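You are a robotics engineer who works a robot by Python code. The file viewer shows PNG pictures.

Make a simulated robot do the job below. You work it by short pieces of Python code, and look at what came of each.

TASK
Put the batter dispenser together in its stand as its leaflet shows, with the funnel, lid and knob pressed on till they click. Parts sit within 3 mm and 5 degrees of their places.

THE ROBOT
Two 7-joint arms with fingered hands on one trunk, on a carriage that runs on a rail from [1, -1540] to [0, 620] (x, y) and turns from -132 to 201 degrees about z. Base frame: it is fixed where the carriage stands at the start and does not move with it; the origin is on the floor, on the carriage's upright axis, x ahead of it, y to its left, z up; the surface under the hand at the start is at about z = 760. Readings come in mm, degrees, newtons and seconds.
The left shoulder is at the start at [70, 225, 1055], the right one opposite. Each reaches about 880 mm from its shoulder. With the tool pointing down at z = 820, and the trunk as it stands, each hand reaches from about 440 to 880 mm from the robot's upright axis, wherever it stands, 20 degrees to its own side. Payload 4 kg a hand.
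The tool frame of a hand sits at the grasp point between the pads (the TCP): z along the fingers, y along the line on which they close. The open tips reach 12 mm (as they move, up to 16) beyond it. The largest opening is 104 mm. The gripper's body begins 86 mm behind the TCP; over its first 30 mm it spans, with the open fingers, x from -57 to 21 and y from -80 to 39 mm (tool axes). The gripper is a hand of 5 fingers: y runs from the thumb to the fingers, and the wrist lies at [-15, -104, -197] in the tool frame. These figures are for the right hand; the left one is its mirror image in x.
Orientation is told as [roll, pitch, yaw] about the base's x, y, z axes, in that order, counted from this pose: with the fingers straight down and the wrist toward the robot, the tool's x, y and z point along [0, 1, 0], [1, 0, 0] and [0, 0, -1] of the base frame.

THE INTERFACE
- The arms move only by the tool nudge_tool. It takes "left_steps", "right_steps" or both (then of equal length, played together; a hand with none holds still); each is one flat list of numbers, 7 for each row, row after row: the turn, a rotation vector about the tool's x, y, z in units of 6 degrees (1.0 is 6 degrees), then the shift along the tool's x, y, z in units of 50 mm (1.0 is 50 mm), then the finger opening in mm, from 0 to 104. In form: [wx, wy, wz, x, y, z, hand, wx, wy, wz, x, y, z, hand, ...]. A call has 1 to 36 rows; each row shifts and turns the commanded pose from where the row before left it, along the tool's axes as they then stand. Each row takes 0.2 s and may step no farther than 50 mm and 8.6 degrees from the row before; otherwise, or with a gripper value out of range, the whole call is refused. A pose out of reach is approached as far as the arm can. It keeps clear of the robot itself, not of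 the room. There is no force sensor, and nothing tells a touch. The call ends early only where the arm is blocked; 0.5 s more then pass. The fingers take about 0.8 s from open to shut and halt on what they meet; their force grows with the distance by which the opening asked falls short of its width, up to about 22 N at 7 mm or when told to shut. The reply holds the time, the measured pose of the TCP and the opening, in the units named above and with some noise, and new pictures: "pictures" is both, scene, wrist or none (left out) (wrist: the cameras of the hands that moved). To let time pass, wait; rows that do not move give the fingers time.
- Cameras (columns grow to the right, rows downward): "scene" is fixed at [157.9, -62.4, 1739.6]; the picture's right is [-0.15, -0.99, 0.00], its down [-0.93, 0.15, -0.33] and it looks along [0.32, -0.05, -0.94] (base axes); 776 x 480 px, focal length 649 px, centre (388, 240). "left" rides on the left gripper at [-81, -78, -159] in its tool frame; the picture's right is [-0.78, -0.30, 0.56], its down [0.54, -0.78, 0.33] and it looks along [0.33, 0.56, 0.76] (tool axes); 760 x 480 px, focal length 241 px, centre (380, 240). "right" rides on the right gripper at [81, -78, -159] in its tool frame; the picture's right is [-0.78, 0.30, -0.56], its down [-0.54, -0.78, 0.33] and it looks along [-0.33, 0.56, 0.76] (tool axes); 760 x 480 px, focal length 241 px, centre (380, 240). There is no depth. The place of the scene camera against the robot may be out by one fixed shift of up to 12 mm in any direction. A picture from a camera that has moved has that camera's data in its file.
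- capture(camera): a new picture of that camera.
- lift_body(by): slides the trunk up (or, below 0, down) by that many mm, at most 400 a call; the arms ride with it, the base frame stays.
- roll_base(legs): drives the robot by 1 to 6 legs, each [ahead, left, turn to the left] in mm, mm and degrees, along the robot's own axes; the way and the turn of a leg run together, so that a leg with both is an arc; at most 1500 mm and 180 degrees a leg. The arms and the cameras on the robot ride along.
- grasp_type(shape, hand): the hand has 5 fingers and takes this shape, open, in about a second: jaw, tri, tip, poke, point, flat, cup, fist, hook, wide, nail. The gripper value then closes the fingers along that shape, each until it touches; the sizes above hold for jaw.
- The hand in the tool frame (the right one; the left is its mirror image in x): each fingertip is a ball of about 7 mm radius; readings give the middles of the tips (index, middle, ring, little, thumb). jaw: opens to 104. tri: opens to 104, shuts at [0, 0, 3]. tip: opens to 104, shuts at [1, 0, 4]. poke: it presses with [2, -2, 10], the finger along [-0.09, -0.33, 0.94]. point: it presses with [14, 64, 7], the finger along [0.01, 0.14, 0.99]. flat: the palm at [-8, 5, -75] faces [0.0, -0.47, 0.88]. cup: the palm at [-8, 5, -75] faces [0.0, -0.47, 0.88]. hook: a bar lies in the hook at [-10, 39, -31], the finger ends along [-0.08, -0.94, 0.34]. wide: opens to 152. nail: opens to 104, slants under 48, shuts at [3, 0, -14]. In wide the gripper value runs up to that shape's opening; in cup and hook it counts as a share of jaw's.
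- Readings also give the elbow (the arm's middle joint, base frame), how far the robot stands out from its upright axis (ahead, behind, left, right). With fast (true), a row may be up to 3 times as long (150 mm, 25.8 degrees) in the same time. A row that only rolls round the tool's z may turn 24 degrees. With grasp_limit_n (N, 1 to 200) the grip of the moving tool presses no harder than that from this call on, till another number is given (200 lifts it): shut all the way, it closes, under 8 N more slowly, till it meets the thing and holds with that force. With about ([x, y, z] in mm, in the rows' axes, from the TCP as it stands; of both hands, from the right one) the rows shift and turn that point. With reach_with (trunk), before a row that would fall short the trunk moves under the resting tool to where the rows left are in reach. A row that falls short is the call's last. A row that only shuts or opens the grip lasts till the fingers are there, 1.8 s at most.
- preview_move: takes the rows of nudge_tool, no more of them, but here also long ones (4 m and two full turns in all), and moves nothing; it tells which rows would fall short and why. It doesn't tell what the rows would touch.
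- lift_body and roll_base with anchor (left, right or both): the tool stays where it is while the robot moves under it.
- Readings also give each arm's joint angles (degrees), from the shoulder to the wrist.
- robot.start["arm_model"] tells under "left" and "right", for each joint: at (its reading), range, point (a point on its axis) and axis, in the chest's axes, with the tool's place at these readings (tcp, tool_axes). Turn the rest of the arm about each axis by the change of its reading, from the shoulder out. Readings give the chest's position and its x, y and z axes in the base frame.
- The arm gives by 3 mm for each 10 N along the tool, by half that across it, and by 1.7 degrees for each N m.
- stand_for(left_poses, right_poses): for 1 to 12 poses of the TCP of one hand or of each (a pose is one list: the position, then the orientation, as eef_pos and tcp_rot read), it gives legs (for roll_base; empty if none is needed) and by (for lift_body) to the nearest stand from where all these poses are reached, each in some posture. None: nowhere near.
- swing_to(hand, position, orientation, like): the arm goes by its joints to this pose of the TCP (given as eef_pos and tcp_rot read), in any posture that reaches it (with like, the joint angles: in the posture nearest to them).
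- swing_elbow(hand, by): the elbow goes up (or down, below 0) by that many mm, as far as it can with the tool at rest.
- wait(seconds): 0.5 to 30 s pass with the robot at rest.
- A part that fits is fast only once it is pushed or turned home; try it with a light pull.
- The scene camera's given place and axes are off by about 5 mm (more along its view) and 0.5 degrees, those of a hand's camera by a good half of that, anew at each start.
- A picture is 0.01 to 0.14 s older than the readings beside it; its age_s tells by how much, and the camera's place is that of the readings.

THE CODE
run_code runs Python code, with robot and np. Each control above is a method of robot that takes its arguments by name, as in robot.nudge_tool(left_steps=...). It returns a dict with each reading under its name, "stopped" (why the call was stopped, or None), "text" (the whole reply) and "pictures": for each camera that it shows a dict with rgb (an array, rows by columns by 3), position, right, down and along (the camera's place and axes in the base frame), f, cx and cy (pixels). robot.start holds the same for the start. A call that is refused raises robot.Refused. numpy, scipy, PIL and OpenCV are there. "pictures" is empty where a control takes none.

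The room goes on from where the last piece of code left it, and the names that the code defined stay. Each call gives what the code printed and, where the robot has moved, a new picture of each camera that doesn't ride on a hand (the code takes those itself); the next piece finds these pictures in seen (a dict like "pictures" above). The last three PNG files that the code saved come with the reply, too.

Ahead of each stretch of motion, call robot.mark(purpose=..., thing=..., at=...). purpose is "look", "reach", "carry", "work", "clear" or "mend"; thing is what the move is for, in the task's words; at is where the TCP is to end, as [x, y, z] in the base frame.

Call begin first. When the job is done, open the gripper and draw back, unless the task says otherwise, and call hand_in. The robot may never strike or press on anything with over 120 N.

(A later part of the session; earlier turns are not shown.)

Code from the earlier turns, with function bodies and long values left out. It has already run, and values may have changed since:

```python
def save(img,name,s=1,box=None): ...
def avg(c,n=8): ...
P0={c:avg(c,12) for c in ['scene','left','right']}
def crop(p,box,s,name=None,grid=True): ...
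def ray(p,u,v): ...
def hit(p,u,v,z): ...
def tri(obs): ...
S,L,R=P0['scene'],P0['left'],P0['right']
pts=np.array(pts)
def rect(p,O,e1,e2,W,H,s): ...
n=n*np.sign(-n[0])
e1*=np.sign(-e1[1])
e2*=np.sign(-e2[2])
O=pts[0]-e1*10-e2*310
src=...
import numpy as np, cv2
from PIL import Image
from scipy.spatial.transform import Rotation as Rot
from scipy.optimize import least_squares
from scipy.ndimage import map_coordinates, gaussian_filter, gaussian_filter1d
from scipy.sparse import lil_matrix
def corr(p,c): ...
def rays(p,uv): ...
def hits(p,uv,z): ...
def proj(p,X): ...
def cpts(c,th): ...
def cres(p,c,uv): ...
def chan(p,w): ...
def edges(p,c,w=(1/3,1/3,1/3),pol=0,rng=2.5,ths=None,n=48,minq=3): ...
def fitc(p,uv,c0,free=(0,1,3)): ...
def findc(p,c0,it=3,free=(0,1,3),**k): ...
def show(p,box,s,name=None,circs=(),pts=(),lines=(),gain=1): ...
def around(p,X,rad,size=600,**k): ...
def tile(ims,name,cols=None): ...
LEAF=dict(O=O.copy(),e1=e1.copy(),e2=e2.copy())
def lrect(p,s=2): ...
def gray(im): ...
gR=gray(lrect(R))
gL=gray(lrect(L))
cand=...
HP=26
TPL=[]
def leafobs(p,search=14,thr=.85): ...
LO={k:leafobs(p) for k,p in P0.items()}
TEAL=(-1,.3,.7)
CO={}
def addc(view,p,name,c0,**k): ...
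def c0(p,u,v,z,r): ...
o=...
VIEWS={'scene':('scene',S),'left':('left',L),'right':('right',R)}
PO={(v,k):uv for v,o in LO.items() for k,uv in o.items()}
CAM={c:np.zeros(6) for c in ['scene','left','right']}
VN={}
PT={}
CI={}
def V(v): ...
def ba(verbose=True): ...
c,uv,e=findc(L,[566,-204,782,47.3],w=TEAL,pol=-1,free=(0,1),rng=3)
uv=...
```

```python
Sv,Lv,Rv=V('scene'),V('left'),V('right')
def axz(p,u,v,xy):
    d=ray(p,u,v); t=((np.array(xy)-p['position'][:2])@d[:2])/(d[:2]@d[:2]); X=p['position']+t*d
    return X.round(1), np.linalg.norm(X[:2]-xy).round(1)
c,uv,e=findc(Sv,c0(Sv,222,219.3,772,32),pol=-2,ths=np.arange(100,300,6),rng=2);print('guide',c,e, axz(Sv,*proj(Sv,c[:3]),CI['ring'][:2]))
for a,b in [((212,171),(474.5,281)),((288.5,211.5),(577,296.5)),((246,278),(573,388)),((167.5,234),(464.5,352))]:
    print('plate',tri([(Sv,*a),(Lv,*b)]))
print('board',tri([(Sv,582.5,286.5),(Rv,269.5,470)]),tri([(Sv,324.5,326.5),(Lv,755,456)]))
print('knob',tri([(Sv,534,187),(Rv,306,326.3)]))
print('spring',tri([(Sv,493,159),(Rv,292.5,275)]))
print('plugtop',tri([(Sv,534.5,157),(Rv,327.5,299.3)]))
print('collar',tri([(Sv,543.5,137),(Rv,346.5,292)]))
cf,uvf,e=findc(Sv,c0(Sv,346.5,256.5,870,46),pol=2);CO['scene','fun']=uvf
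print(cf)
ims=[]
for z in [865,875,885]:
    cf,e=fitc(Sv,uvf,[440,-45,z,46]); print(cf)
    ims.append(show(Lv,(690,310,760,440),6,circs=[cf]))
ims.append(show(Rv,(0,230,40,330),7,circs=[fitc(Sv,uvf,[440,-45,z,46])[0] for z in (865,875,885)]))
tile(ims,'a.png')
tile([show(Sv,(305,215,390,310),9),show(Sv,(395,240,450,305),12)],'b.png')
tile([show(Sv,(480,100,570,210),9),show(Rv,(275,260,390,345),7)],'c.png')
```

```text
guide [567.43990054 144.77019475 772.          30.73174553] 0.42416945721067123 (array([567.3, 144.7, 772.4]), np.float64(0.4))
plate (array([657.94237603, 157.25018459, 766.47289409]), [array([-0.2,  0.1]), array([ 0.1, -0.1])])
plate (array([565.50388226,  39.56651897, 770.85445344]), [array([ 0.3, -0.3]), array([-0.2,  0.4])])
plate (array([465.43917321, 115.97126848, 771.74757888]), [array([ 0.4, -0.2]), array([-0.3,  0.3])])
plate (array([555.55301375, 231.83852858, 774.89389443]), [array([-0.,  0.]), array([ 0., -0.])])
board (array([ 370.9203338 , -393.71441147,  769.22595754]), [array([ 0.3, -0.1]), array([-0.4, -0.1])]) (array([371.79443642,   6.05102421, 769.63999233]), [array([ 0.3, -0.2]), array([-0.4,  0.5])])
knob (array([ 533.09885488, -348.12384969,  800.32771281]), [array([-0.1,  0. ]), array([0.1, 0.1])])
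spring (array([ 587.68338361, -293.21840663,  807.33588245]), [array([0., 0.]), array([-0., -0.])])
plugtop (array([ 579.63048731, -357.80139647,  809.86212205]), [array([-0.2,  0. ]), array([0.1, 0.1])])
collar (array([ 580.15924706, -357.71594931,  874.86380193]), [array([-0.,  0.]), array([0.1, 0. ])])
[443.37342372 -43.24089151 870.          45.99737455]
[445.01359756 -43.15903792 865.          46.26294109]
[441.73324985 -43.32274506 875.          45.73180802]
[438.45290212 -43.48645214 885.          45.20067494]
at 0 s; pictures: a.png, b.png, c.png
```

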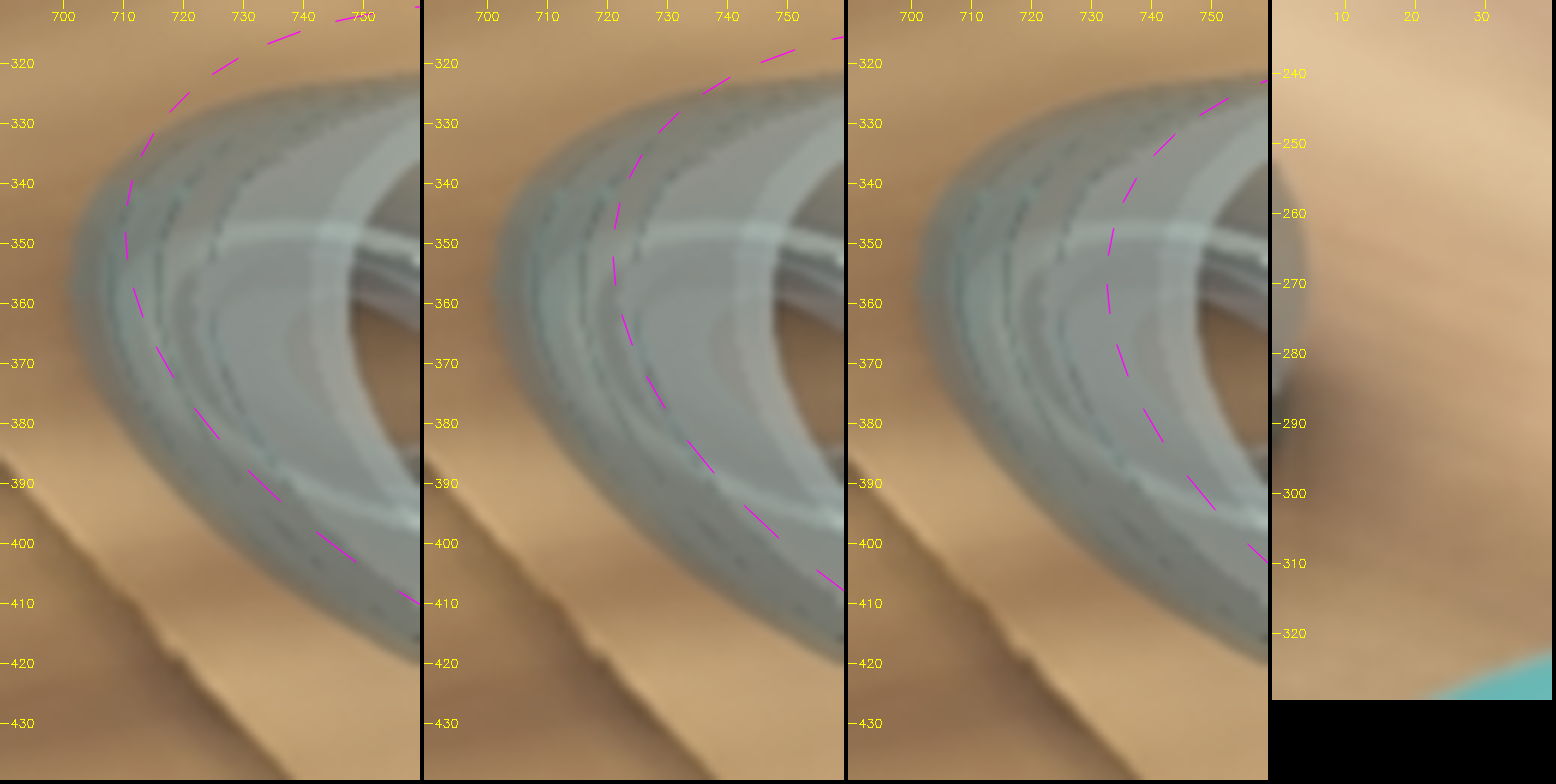

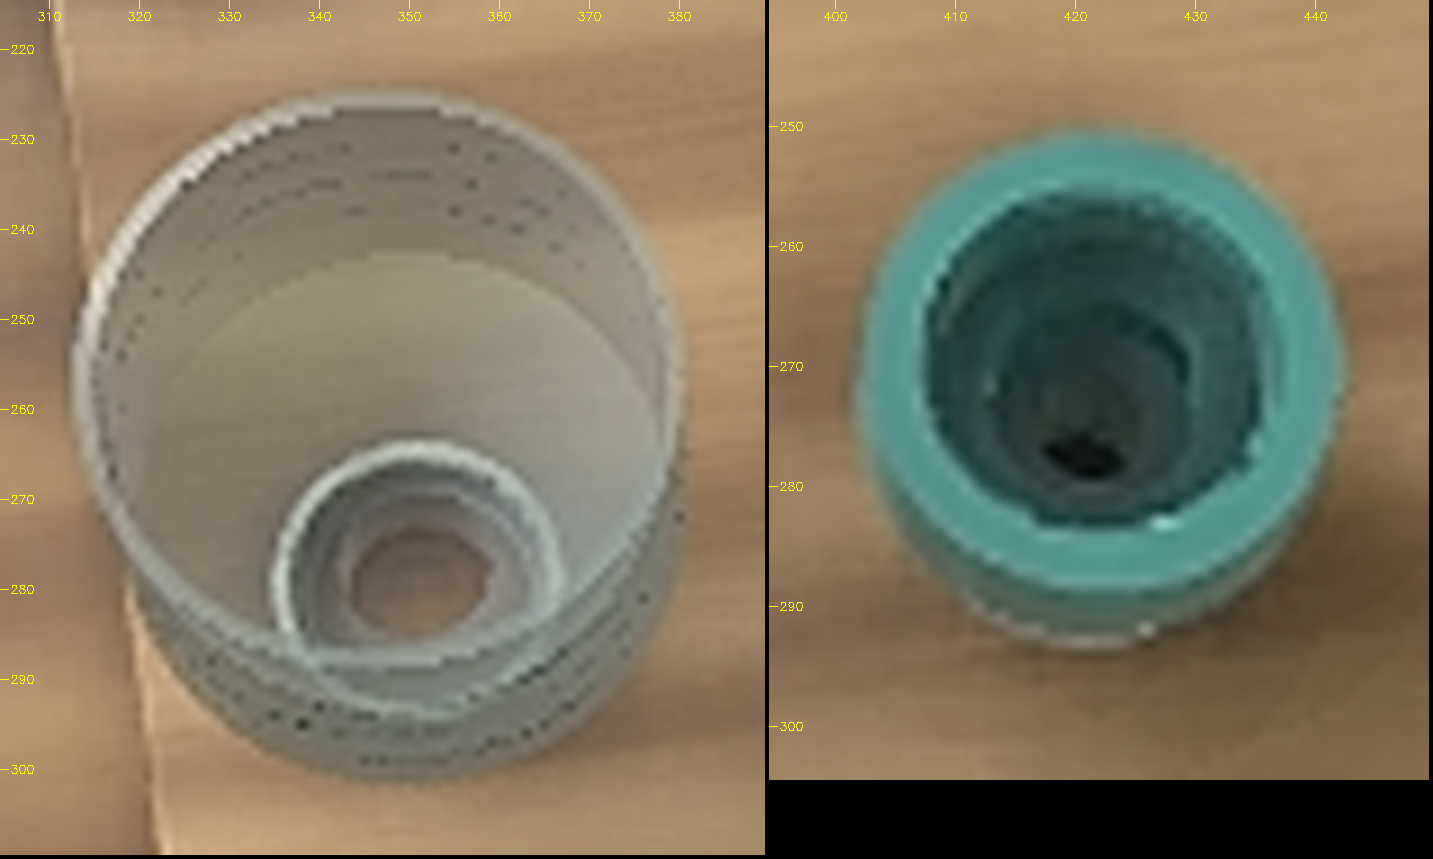

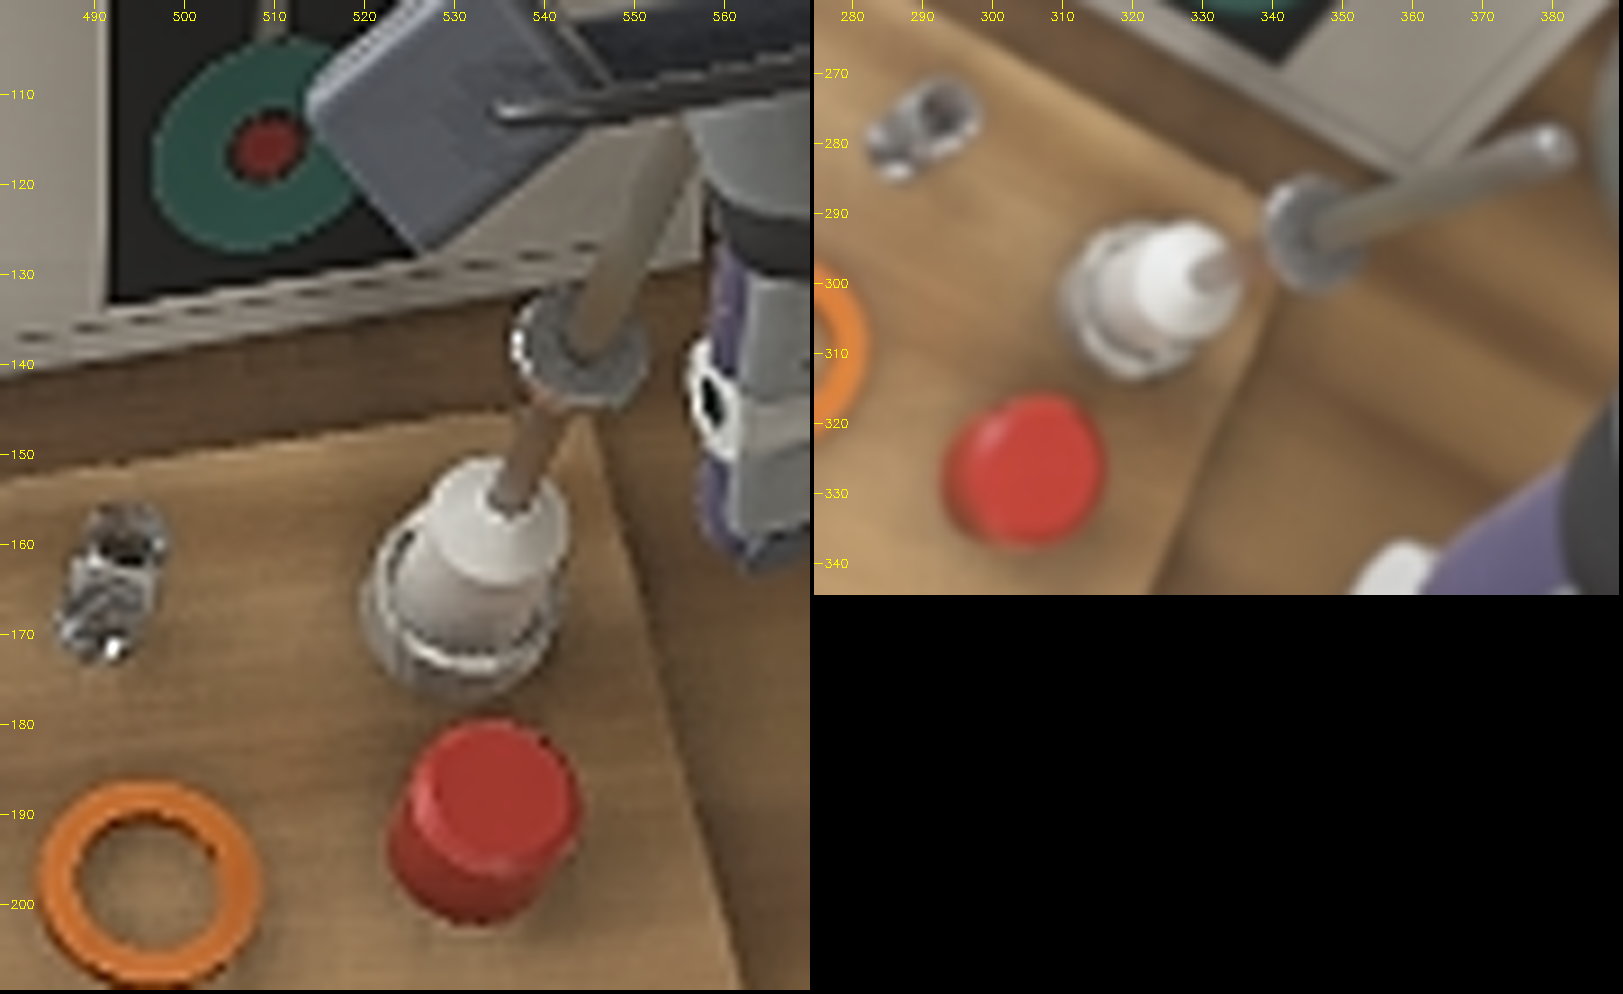

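```python
src2=r'''
R0=np.array([[0,1,0],[1,0,0],[0,0,-1.]]).T
def RM(rpy): return Rot.from_euler('xyz',rpy,degrees=True).as_matrix()@R0
def RPY(M): return Rot.from_matrix(M@R0.T).as_euler('xyz',degrees=True)
def upd(r):
    global ST
    ST={**ST,**{k:v for k,v in r.items() if k not in('pictures',)}}
    return r
def pose(h): return np.array(ST[h+'_eef_pos'],float),RM(ST[h+'_tcp_rot'])
def rows_to(start,way,g0,step=35,ang=7,ease=False):
    """way: list of (pos,rpy,grip[,step]); straight segments"""
    p,M=start; rows=[]; g=g0
    for w in way:
        p1=np.array(w[0],float); M1=RM(w[1]) if np.size(w[1])==3 else np.array(w[1]); g1=g if w[2] is None else w[2]
        st=w[3] if len(w)>3 else step
        rv=Rot.from_matrix(M.T@M1).as_rotvec()
        n=max(1,int(np.ceil(max(np.linalg.norm(p1-p)/st,np.degrees(np.linalg.norm(rv))/ang)-1e-9)))
        pa,Ma,ga=p.copy(),M.copy(),g
        for i in range(1,n+1):
            pn=pa+(p1-pa)*i/n; Mn=Ma@Rot.from_rotvec(rv*i/n).as_matrix()
            rows.append([*(np.degrees(Rot.from_matrix(M.T@Mn).as_rotvec())/6),*(M.T@(pn-p)/50),ga+(g1-ga)*i/n])
            p,M=pn,Mn
        g=g1
    return rows,(p,M),g
def flat(rows): return [float(x) for r in rows for x in r]
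def rep(h):
    p,M=pose(h); pc,Mc=CMD[h]
    print(h,'t',ST['time'],'pos',p,'rot',ST[h+'_tcp_rot'],'w',ST[h+'_width'],'| meas-cmd',(p-pc).round(1),np.degrees(Rot.from_matrix(M@Mc.T).as_rotvec()).round(1),'stopped',ST['stopped'])
def go(h,way,step=35,ang=7,**k):
    rows,end,g=rows_to(CMD[h],way,GR[h],step,ang)
    r=upd(robot.nudge_tool(**{h+'_steps':flat(rows)},**k)); CMD[h]=end; GR[h]=g; rep(h)
    if r['stopped']: print(r['text'])
    return r
def grip(h,g,**k):
    r=upd(robot.nudge_tool(**{h+'_steps':[0,0,0,0,0,0,float(g)]},**k)); GR[h]=g; rep(h); print(ST[h+'_fingertips']); return r
def prev(h,way,step=150,ang=25):
    rows,end,g=rows_to(CMD[h],way,GR[h],step,ang)
    r=robot.preview_move(**{h+'_steps':flat(rows)}); print(r['text']); return r
'''
open('mot.py','w').write(src2); exec(src2)
ST={k:v for k,v in robot.start.items() if k!='pictures'}
CMD={h:pose(h) for h in('left','right')}; GR={'left':104,'right':104}
prev('right',[((580,-100,900),(45,0,0),76),((590,-18,784),(45,0,0),76),((598,60,795),(45,0,12),76),((593,112,795),(45,0,35),76),((567,145,786),(45,0,55),76)])
robot.mark(purpose='reach',thing='drip cup',at=[590,-18,784])
r=upd(robot.grasp_type(shape='tip',hand='right')); print(r['text'])
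q=avg('right',4); qs=avg('scene',4)
p,M=pose('right'); tips=p+np.array(ST['right_fingertips'])@M.T
tile([show(q,(300,150,560,420),3,pts=[proj(corr(q,CAM['right']),tips)]),show(qs,(500,20,660,190),5,pts=[proj(corr(qs,CAM['scene']),tips)])],'a.png')
```

```text
every row is in reach
right fingertips at the last pose, as now bent (base frame): [[594.0, 197.0, 788.0], [603.0, 191.0, 776.0], [616.0, 183.0, 766.0], [634.0, 168.0, 769.0], [531.0, 98.0, 785.0]]
time: 0.9
left_eef_pos: [598.8, 181.2, 1077.7]
left_tcp_rot: [-0.1, 0.0, 0.1]
left_width: 103.8
left_shape: jaw
left_fingertips: [[-6.1, 57.1, 2.5], [11.4, 59.4, 3.9], [27.4, 60.3, -0.5], [42.8, 57.6, -18.7], [0.2, -59.0, 1.8]]
left_joint angles: [102.3, 39.7, -68.6, 94.2, 71.6, -96.2, 50.1]
left_elbow: [332.9, 425.4, 1116.1]
right_eef_pos: [547.2, -329.7, 1010.9]
right_tcp_rot: [0.0, 0.0, 0.0]
right_width: 103.1
right_shape: tip
right_fingertips: [[1.1, 57.7, 2.7], [-8.5, -3.1, -42.8], [-25.1, -7.9, -50.2], [-35.9, -8.4, -55.3], [-0.1, -58.7, 2.0]]
right_joint angles: [69.7, 57.7, -34.3, 108.3, -114.9, 100.7, -145.8]
right_elbow: [256.4, -509.5, 1004.1]
trunk travel left (down, up): [-550.0, 390.0]
robot x, y, heading: [1.1, 1.0, 0.2]
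stands out: [674.0, 228.0, 840.0, 1760.0]
chest position: [0.1, 0.7, 1055.3]
chest axes: [[1.0, 0.0, 0.0], [0.0, 1.0, 0.0], [0.0, 0.0, 1.0]]
at 1 s; pictures: scene, a.png
```

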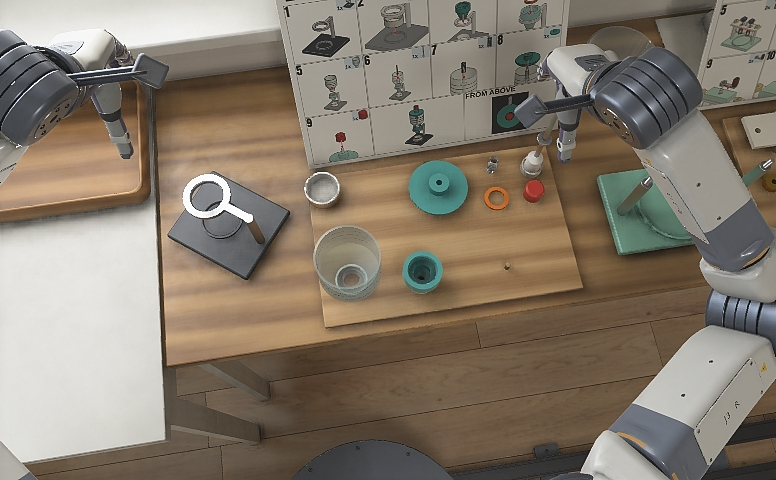

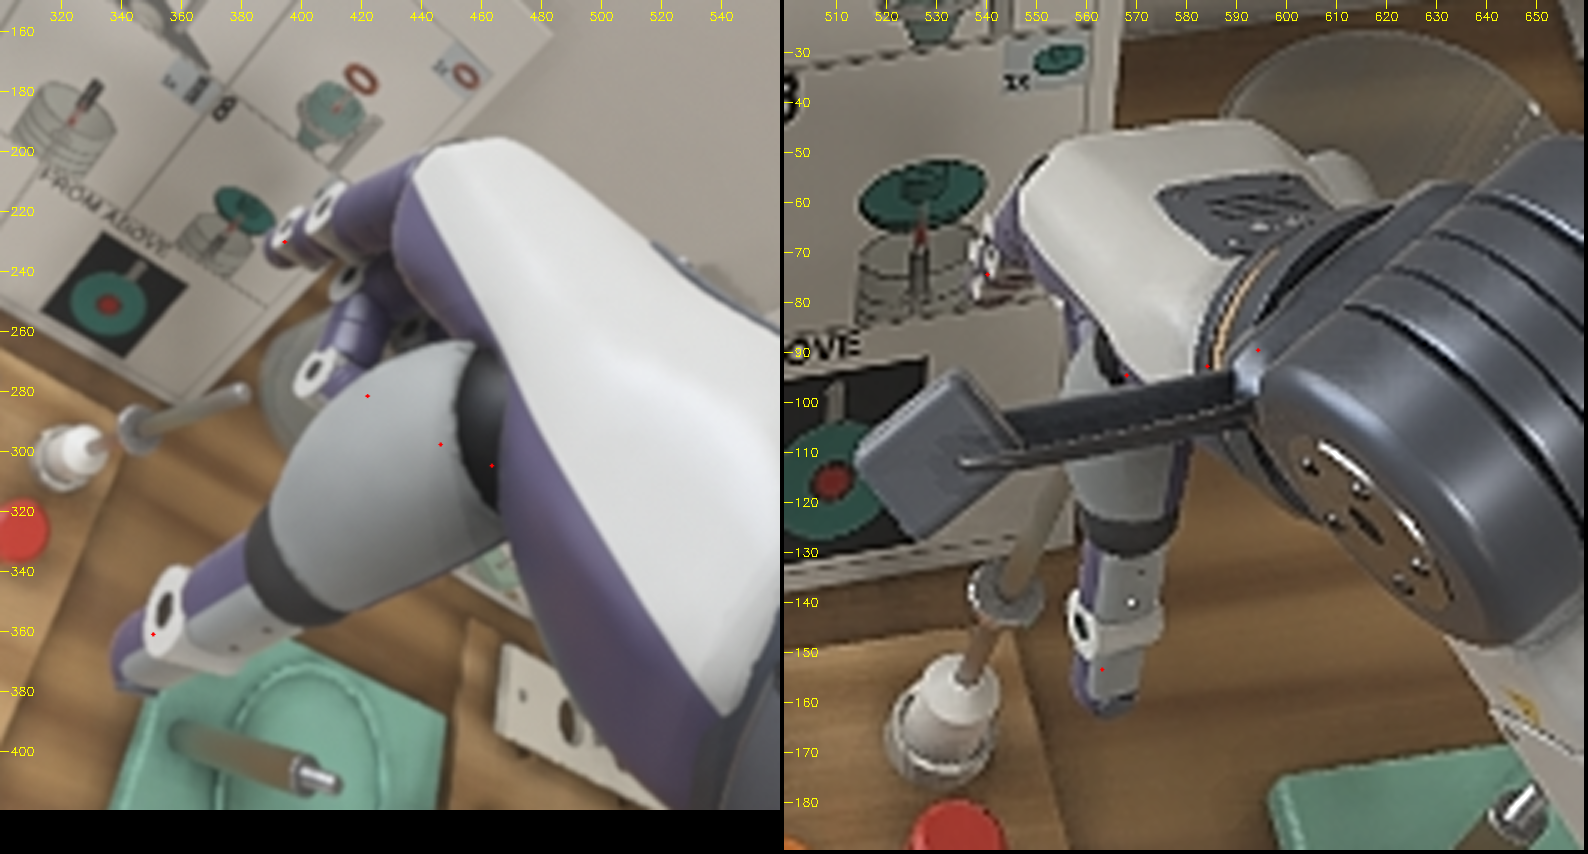

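```python
qv=corr(q,CAM['right']); p,M=pose('right')
def tool_hit(qv,u,v,xpl,pM):
    p,M=pM; o=M.T@(qv['position']-p); d=M.T@ray(qv,u,v); return (o+d*(xpl-o[0])/d[0]).round(1)
for n_,uv,x in [('midPIP',(415,243),-2),('midDIP',(404,273),-1),('ringDIP',(436,260),-19),('idxDIP',(395,226),9),('idxPIP',(407,218),11),('thumbIP',(355,353),9),('thumb end',(340,378),3),('idx end',(388,236),3),('idxMCP',(436,210),14),('thumb MCP',(392,345),5)]:
    print(n_,tool_hit(qv,*uv,x,(p,M)))
cup=CI['cup']
ims=[]
for pv in (Rv,Sv):
    ims.append(around(pv,cup,45,size=750,circs=[[cup[0],cup[1],cup[2],28],[cup[0],cup[1],cup[2]-22,28]]))
tile(ims,'a.png')
for z in (890,895,900):
    cf=fitc(Sv,uvf,[440,-45,z,46])[0]; print(cf)
tile([show(Lv,(690,310,760,440),6,circs=[fitc(Sv,uvf,[440,-45,z,46])[0]]) for z in (890,895,900)],'b.png')
show(q,(380,200,470,320),8,'c.png',gain=1.6);
print(axz(Rv,380.5,280,(580,-357.7)))
```

```text
midPIP [ -2.  30. -32.]
midDIP [ -1.    2.7 -30.2]
ringDIP [-19.   22.  -39.8]
idxDIP [  9.   49.9 -11.5]
idxPIP [ 11.   47.  -31.1]
thumbIP [  9.  -56.4 -17.9]
thumb end [  3.  -70.2   2.2]
idx end [ 3.  51.4  7.6]
idxMCP [ 14.   30.4 -69.3]
thumb MCP [  5.  -50.1 -47.5]
[436.81272825 -43.56830569 890.          44.9351084 ]
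[435.17255438 -43.65015922 895.          44.66954186]
[433.53238051 -43.73201277 900.          44.40397532]
(array([ 579.6, -358.1,  956.7]), np.float64(0.6))
at 1 s; pictures: a.png, b.png, c.png
```

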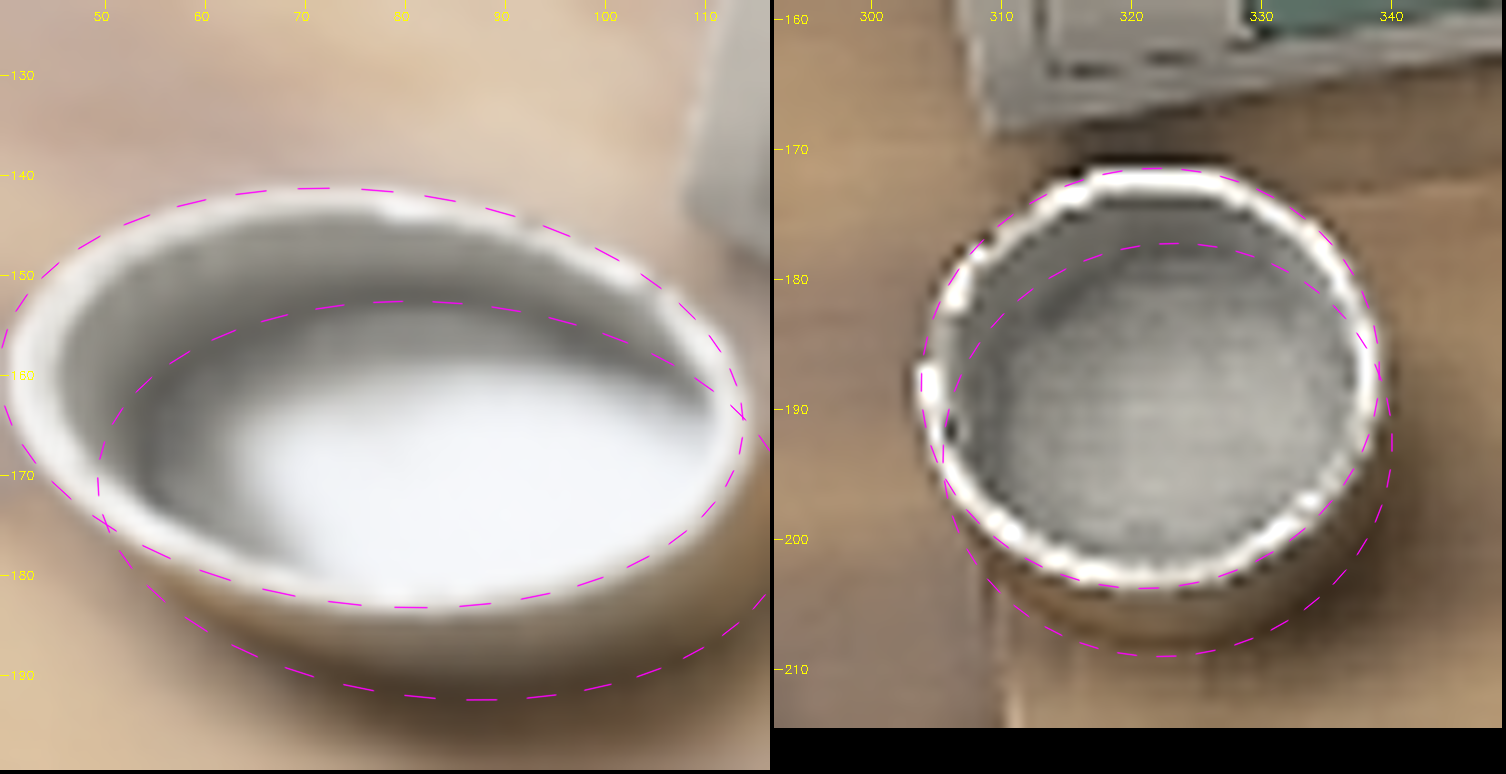

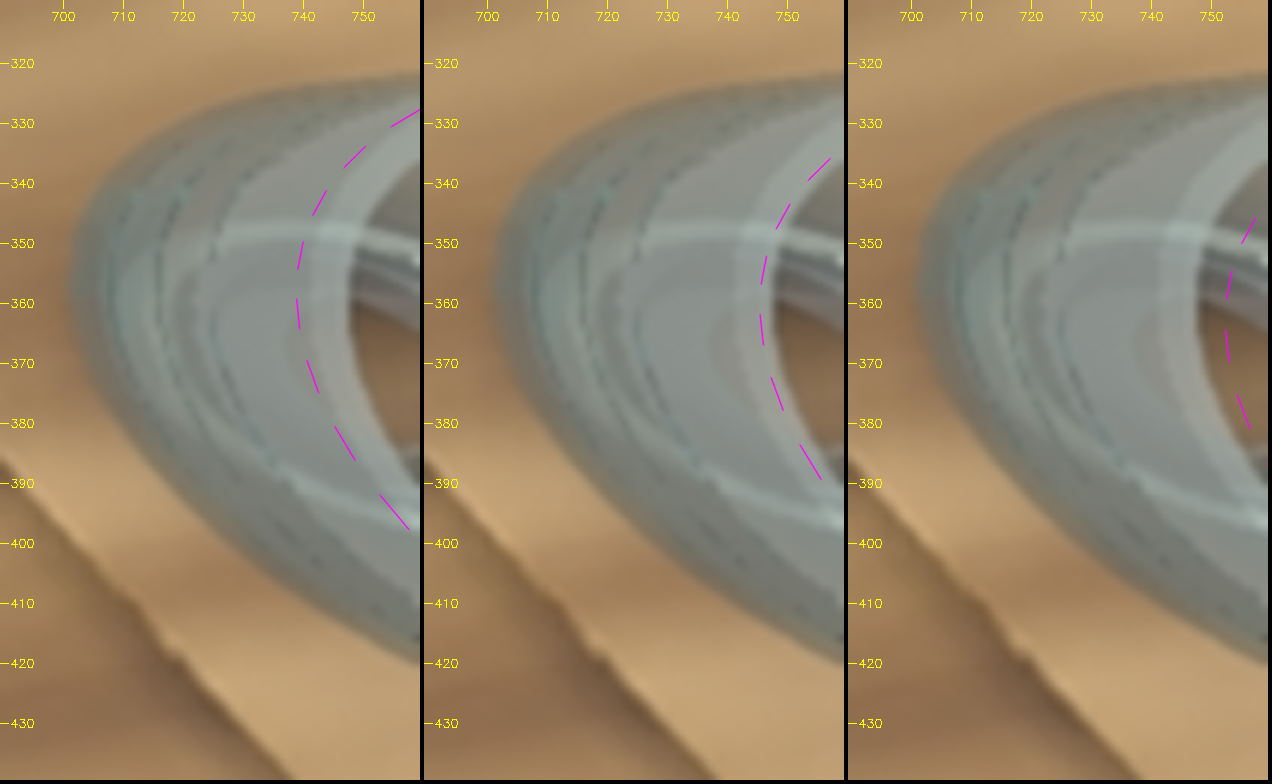

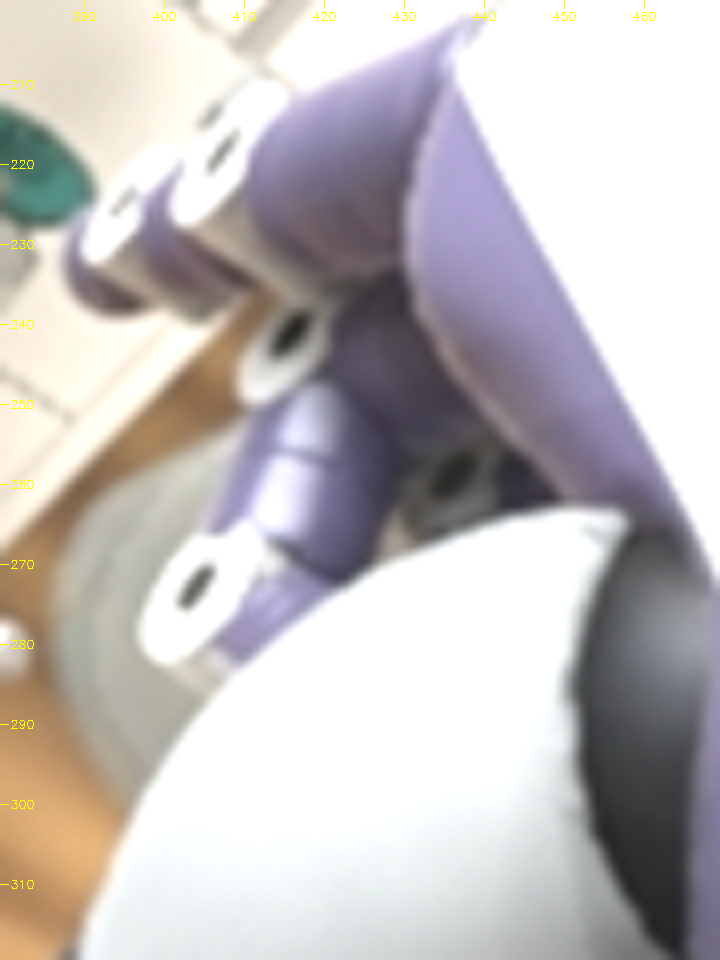

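```python
def addview(name,cam,p=None,n=6,leaf=True):
    p=p or avg(cam,n); VIEWS[name]=(cam,p); VN[name]=np.zeros(6)
    if cam!='scene': TP[name]=pose(cam)
    if leaf:
        o=leafobs(V(name))
        for k,uv in o.items(): PO[name,k]=uv
        print(name,'leaf',len(o))
    return V(name)
TP={}
def obsc(view,name,c=None,**k):
    c,uv,e=findc(V(view),CI[name] if c is None else c,**k)
    if len(uv)>=6:
        CO[view,name]=uv
        if name not in CI: CI[name]=c
    print(view,name,c.round(1),len(uv),round(e,2)); return uv
robot.mark(purpose='reach',thing='drip cup',at=[590,-21,785])
r=go('right',[((586,-62,845),(41,0,0),78)],step=32)
v=addview('r1','right')
show(v,(0,0,760,480),2,'a.png',circs=list(CI.values()));
```

```text
right t 3.5 pos [585.  -58.6 845.5] rot [40.8, -0.2, -0.1] w 73.6 | meas-cmd [-1.   3.4  0.5] [-0.2 -0.2 -0.1] stopped None
r1 leaf 16
at 4 s; pictures: scene, a.png
```

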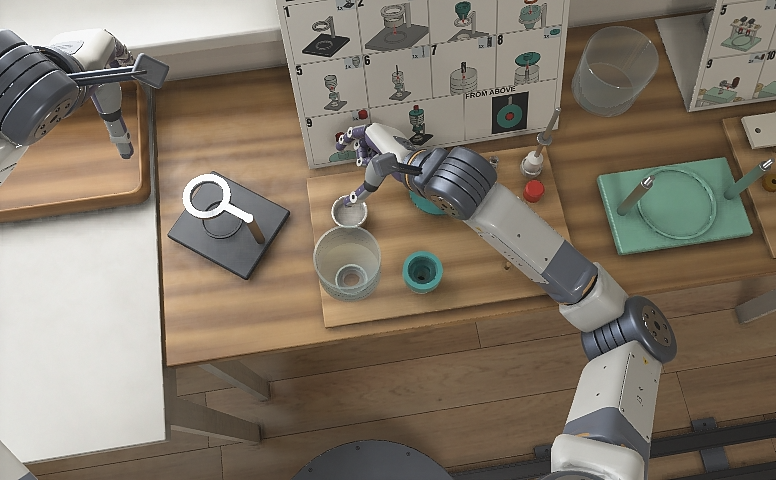

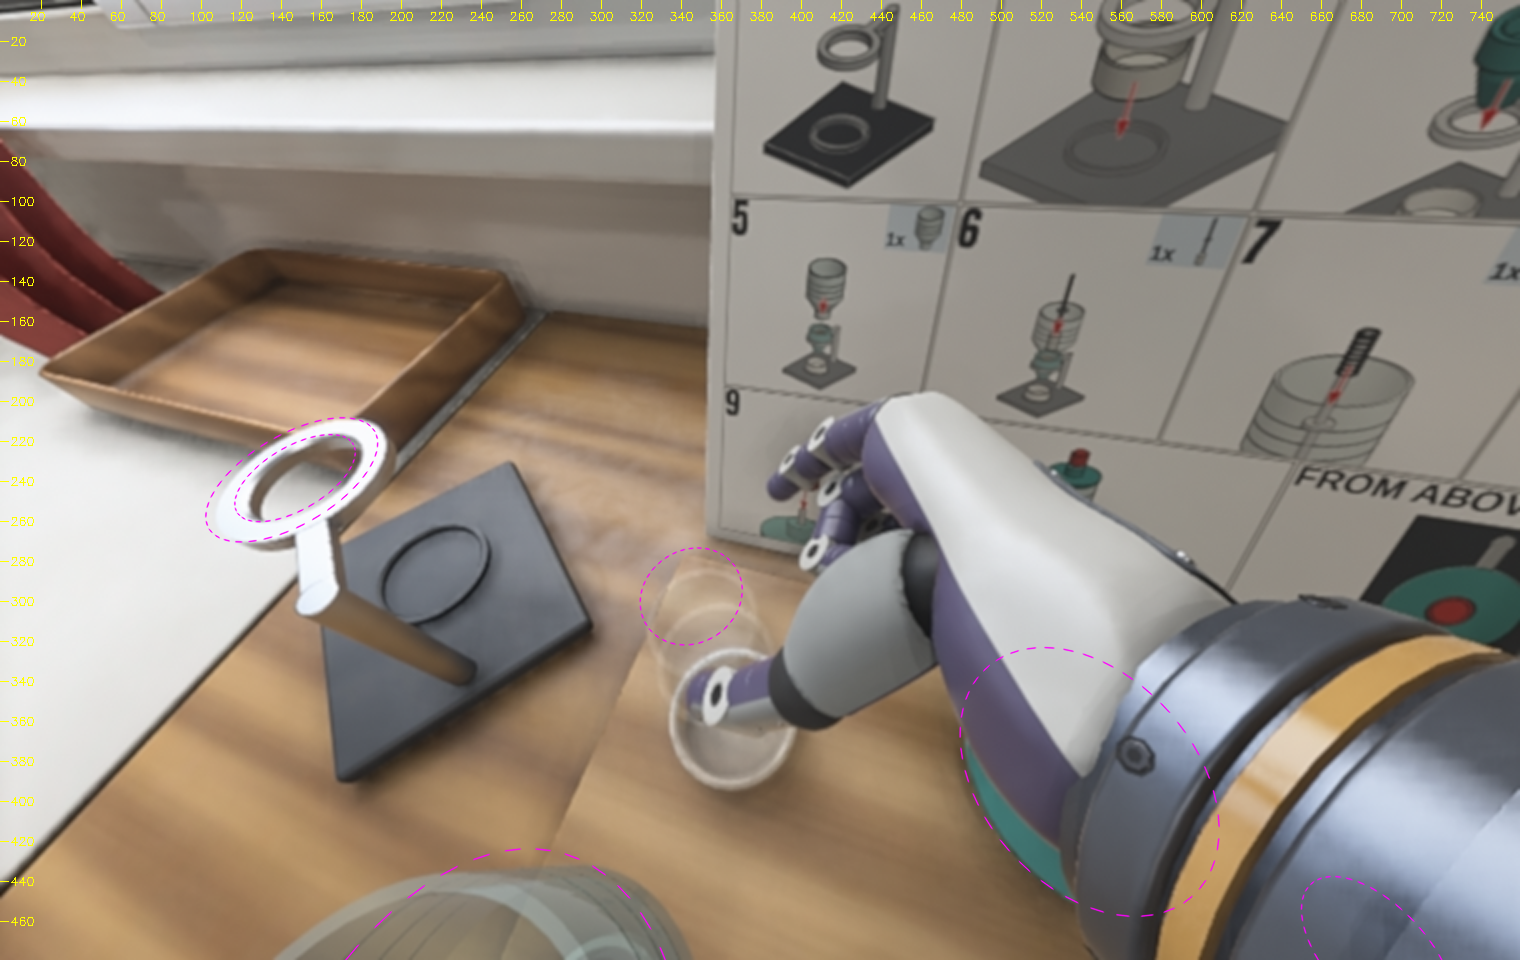

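```python
for k in [k for k in PO if k[0]=='r1']: del PO[k]
a1=avg('scene',4); v=addview('r1','right'); a2=avg('scene',4); l1=avg('left',6)
r=robot.capture(camera='scene'); print(r.get('time'),r['text'])
print(np.abs(a1['rgb'].astype(float)-a2['rgb']).max())
show(v,(80,180,460,480),4,'a.png',circs=[CI['ring'],CI['cup']])
a2v=corr(a2,CAM['scene'])
show(a2v,(160,100,600,330),3,'b.png',circs=list(CI.values()))
show(corr(l1,CAM['left']),(460,130,760,460),3,'c.png',circs=list(CI.values()));
```

```text
r1 leaf 16
None taken
3.0
at 4 s; pictures: a.png, b.png, c.png
```

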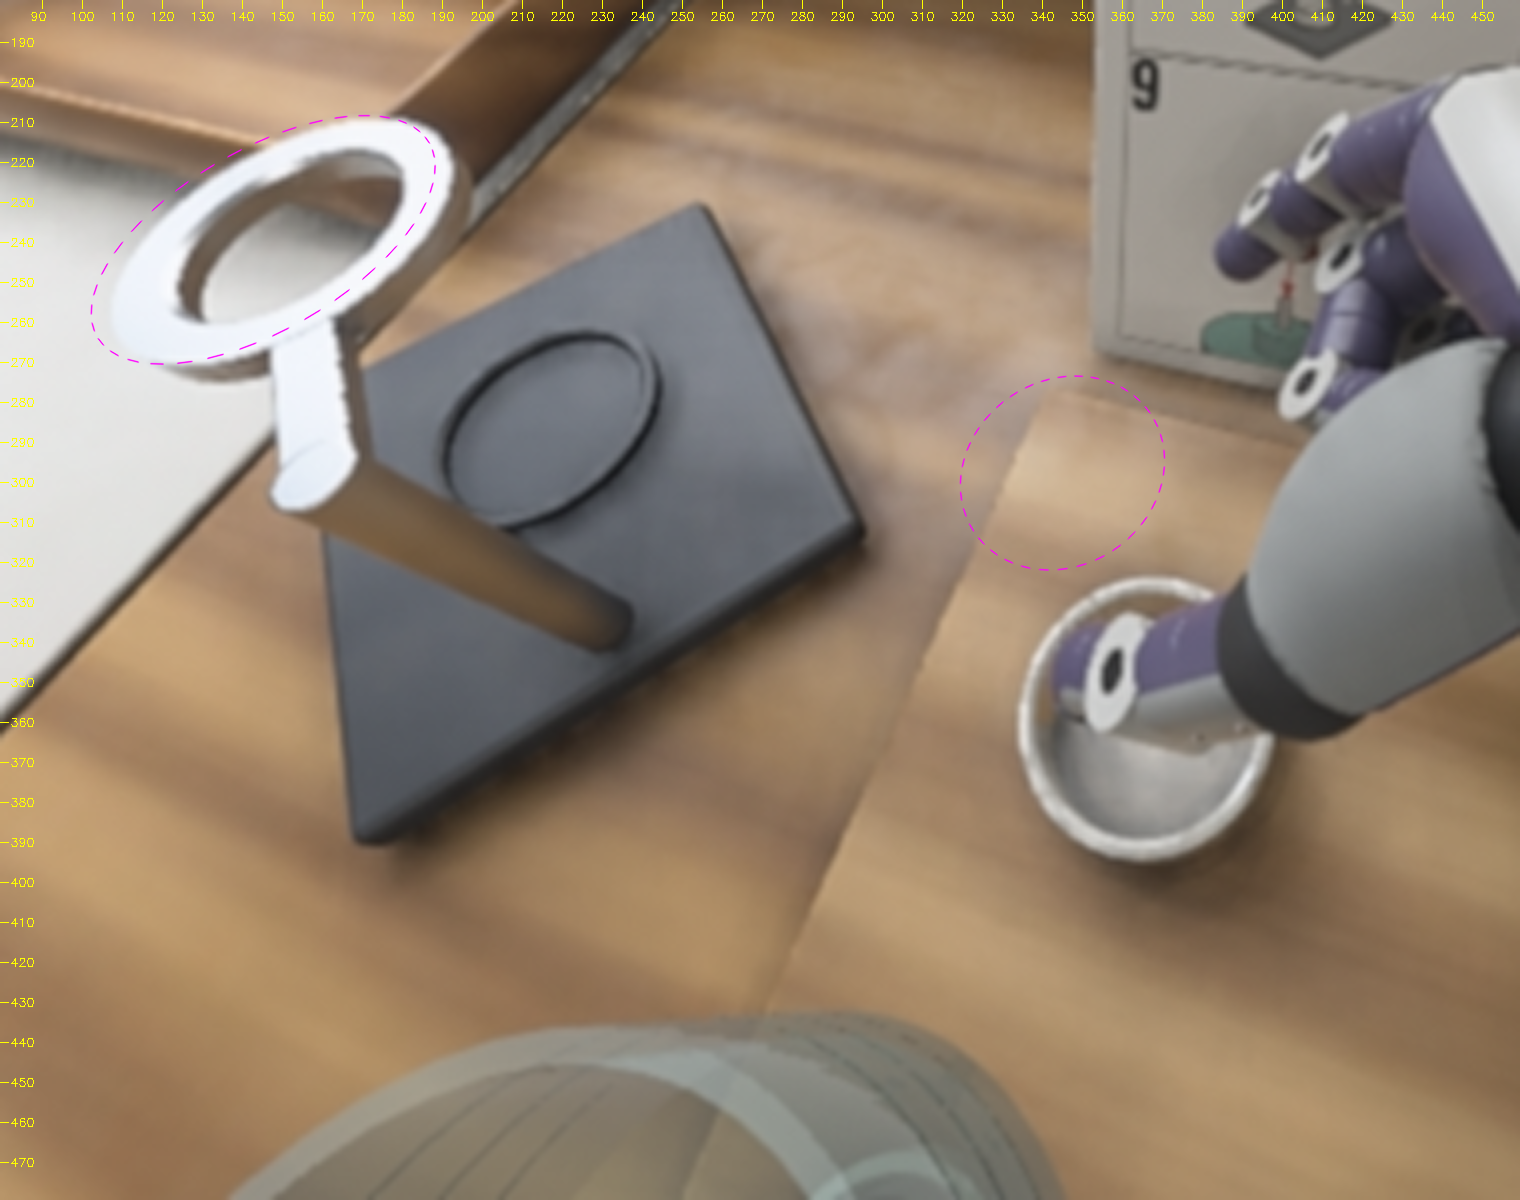

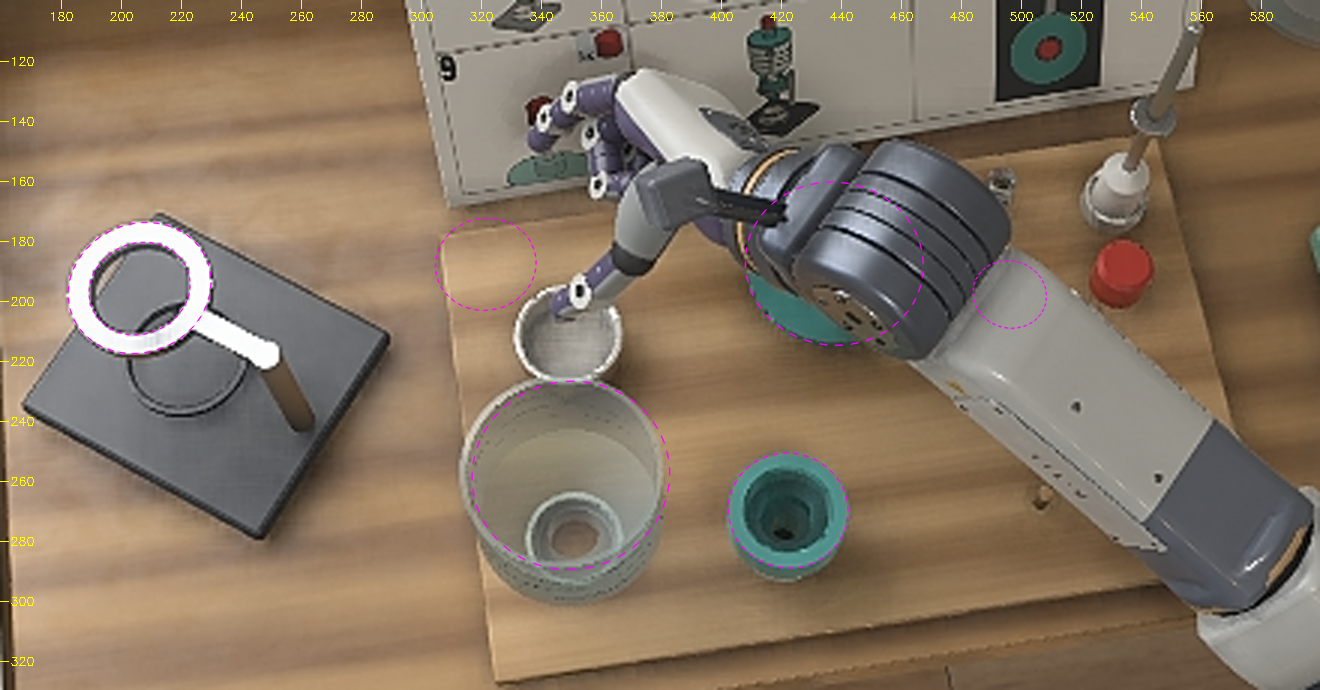

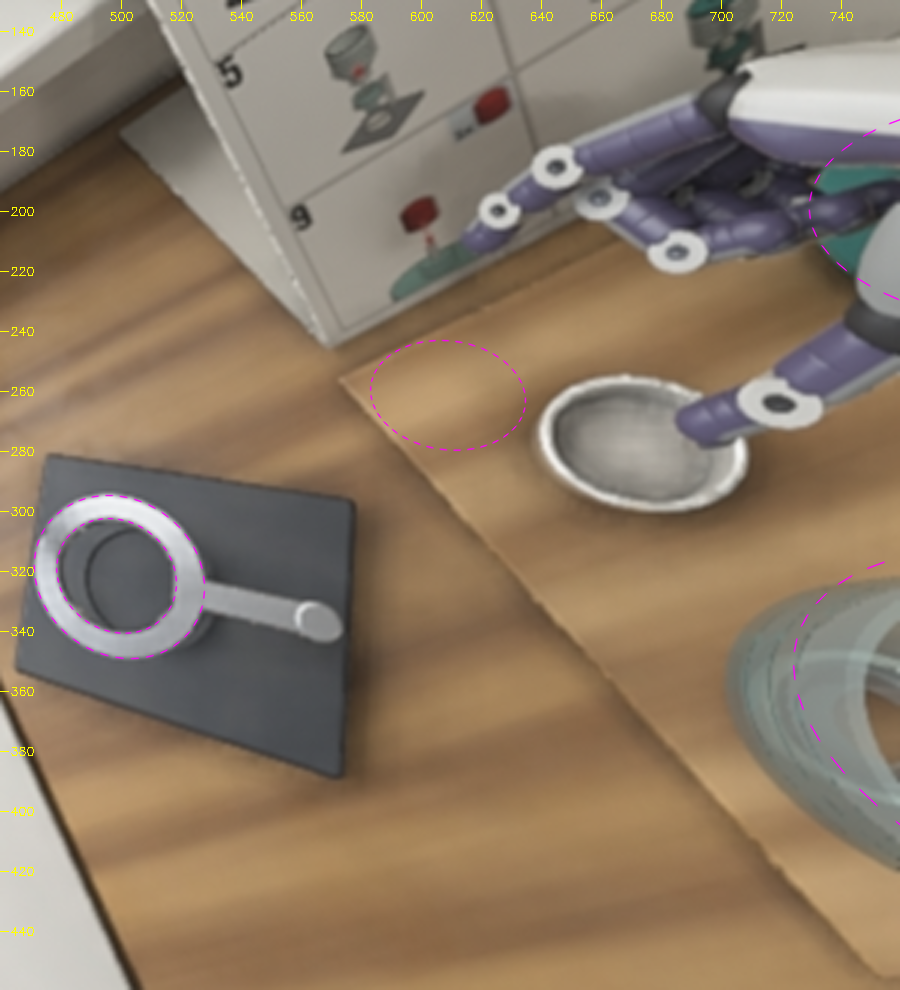

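```python
def tcp_from_cam(p,h):
    s=1 if h=='right' else -1
    p0,M0=TP[h]; c=VIEWS[h][1]
    C0=np.stack([c['right'],c['down'],c['along']],1); C=np.stack([p['right'],p['down'],p['along']],1)
    M=C@C0.T@M0
    return (p['position']-M@np.array([81*s,-78,-159.])).round(1),RPY(M).round(2)
TP['right']=(np.array(robot.start['right_eef_pos']),RM(robot.start['right_tcp_rot']));TP['left']=(np.array(robot.start['left_eef_pos']),RM(robot.start['left_tcp_rot']))
print(tcp_from_cam(VIEWS['right'][1],'right'),tcp_from_cam(VIEWS['r1'][1],'right'),tcp_from_cam(r['pictures']['scene'],'right') if 0 else '')
print(tcp_from_cam(VIEWS['left'][1],'left'),tcp_from_cam(l1,'left'))
addview('s1','scene',a2,leaf=False); addview('l1','left',l1)
cc=c0(V('s1'),349,211.5,789.5,26.6)
obsc('s1','cup1',cc,pol=2,ths=np.r_[np.arange(30,150,6),np.arange(210,330,6)])
obsc('l1','cup1',pol=2,rng=3)
obsc('r1','cup1',pol=2,rng=5)
v=V('r1'); cr=np.array(CI['ring']);cr[2]-=4
obsc('r1','ring',cr,pol=-1,rng=4,ths=np.r_[np.arange(-110,60,6)])
cr=np.array(CI['ringi']);cr[2]-=4
obsc('r1','ringi',cr,pol=1,rng=4)
obsc('l1','ring',pol=-1);obsc('l1','ringi',pol=1)
PO['r1','post']=np.array([156.5,298.5])
ba()
tile([around(V(k),CI[n_],45,size=500,circs=[CI[n_]],pts=[CO[k,n_]]) for n_,ks in (('cup1',('s1','l1','r1')),('ring',('scene','l1','r1'))) for k in ks],'a.png',3)
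```

```text
(array([ 546.5, -328.4, 1011.6]), array([0., 0., 0.])) (array([586.1, -60.4, 846.1]), array([40.89,  0.07, -0.24])) 
(array([ 597.6,  181.2, 1078.6]), array([-0.1,  0. ,  0.1])) (array([ 597.7,  181.2, 1078.5]), array([-0.1 , -0.  ,  0.09]))
l1 leaf 22
s1 cup1 [543.3 -55.3 789.5  26.6] 37 0.18
l1 cup1 [542.8 -56.2 789.5  26.7] 42 0.28
r1 cup1 [542.5 -57.1 789.5  26.7] 34 0.41
r1 ring [569.1 146.5 866.7  35.1] 29 0.15
r1 ringi [570.1 147.  865.7  23.8] 28 0.82
l1 ring [567.2 144.9 870.7  34.3] 47 0.13
l1 ringi [567.2 145.3 869.7  24.2] 46 0.23
rms 0.201 pl [686.565  -0.023   0.584]
scene [-3.85 -1.36  5.59 -0.03 -0.03  0.18] [2.59 3.01 3.9  0.17 0.16 0.12]
left [ 0.3  -1.54  1.51 -0.48  0.05  0.26] [1.07 1.47 1.52 0.16 0.15 0.14]
right [-1.    2.39  0.42 -0.05 -0.26 -0.04] [1.45 1.78 1.9  0.13 0.14 0.12]
  left [ 0.04 -0.03  0.01 -0.02 -0.    0.  ]
  right [ 0.08  0.03  0.02 -0.01  0.03  0.03]
  r1 [-0.12  0.04 -0.01  0.01 -0.05 -0.03]
  l1 [-0.03 -0.02  0.01 -0.    0.01  0.02]
cup [588.1 -18.5 788.9  26.6] [2.1 1.4 3.5 0.2]
cup1 [541.1 -56.1 789.7  26.6] [2.  1.4 3.5 0.2]
gasket [ 534.1 -292.5  771.6   19.6] [2.1 2.5 4.1 0.2]
lid [ 565.  -202.5  776.4   47.6] [2.1 2.  3.7 0.3]
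noz [ 419.5 -149.4  824.1   29.1] [1.9 1.7 3.4 0.2]
ring [566.6 144.5 867.6  34.4] [1.9 1.6 3.  0.3]
ringi [566.6 144.7 867.5  24.2] [1.9 1.6 3.  0.2]
lidhole [ 564.4 -201.8  798.9] [2.3 2.  4.7]
peg [ 419.5 -283.1  784.7] [2.1 2.5 4.3]
post [522.2  87.4 868.6] [1.9 1.4 3. ]
at 4 s; pictures: a.png
```

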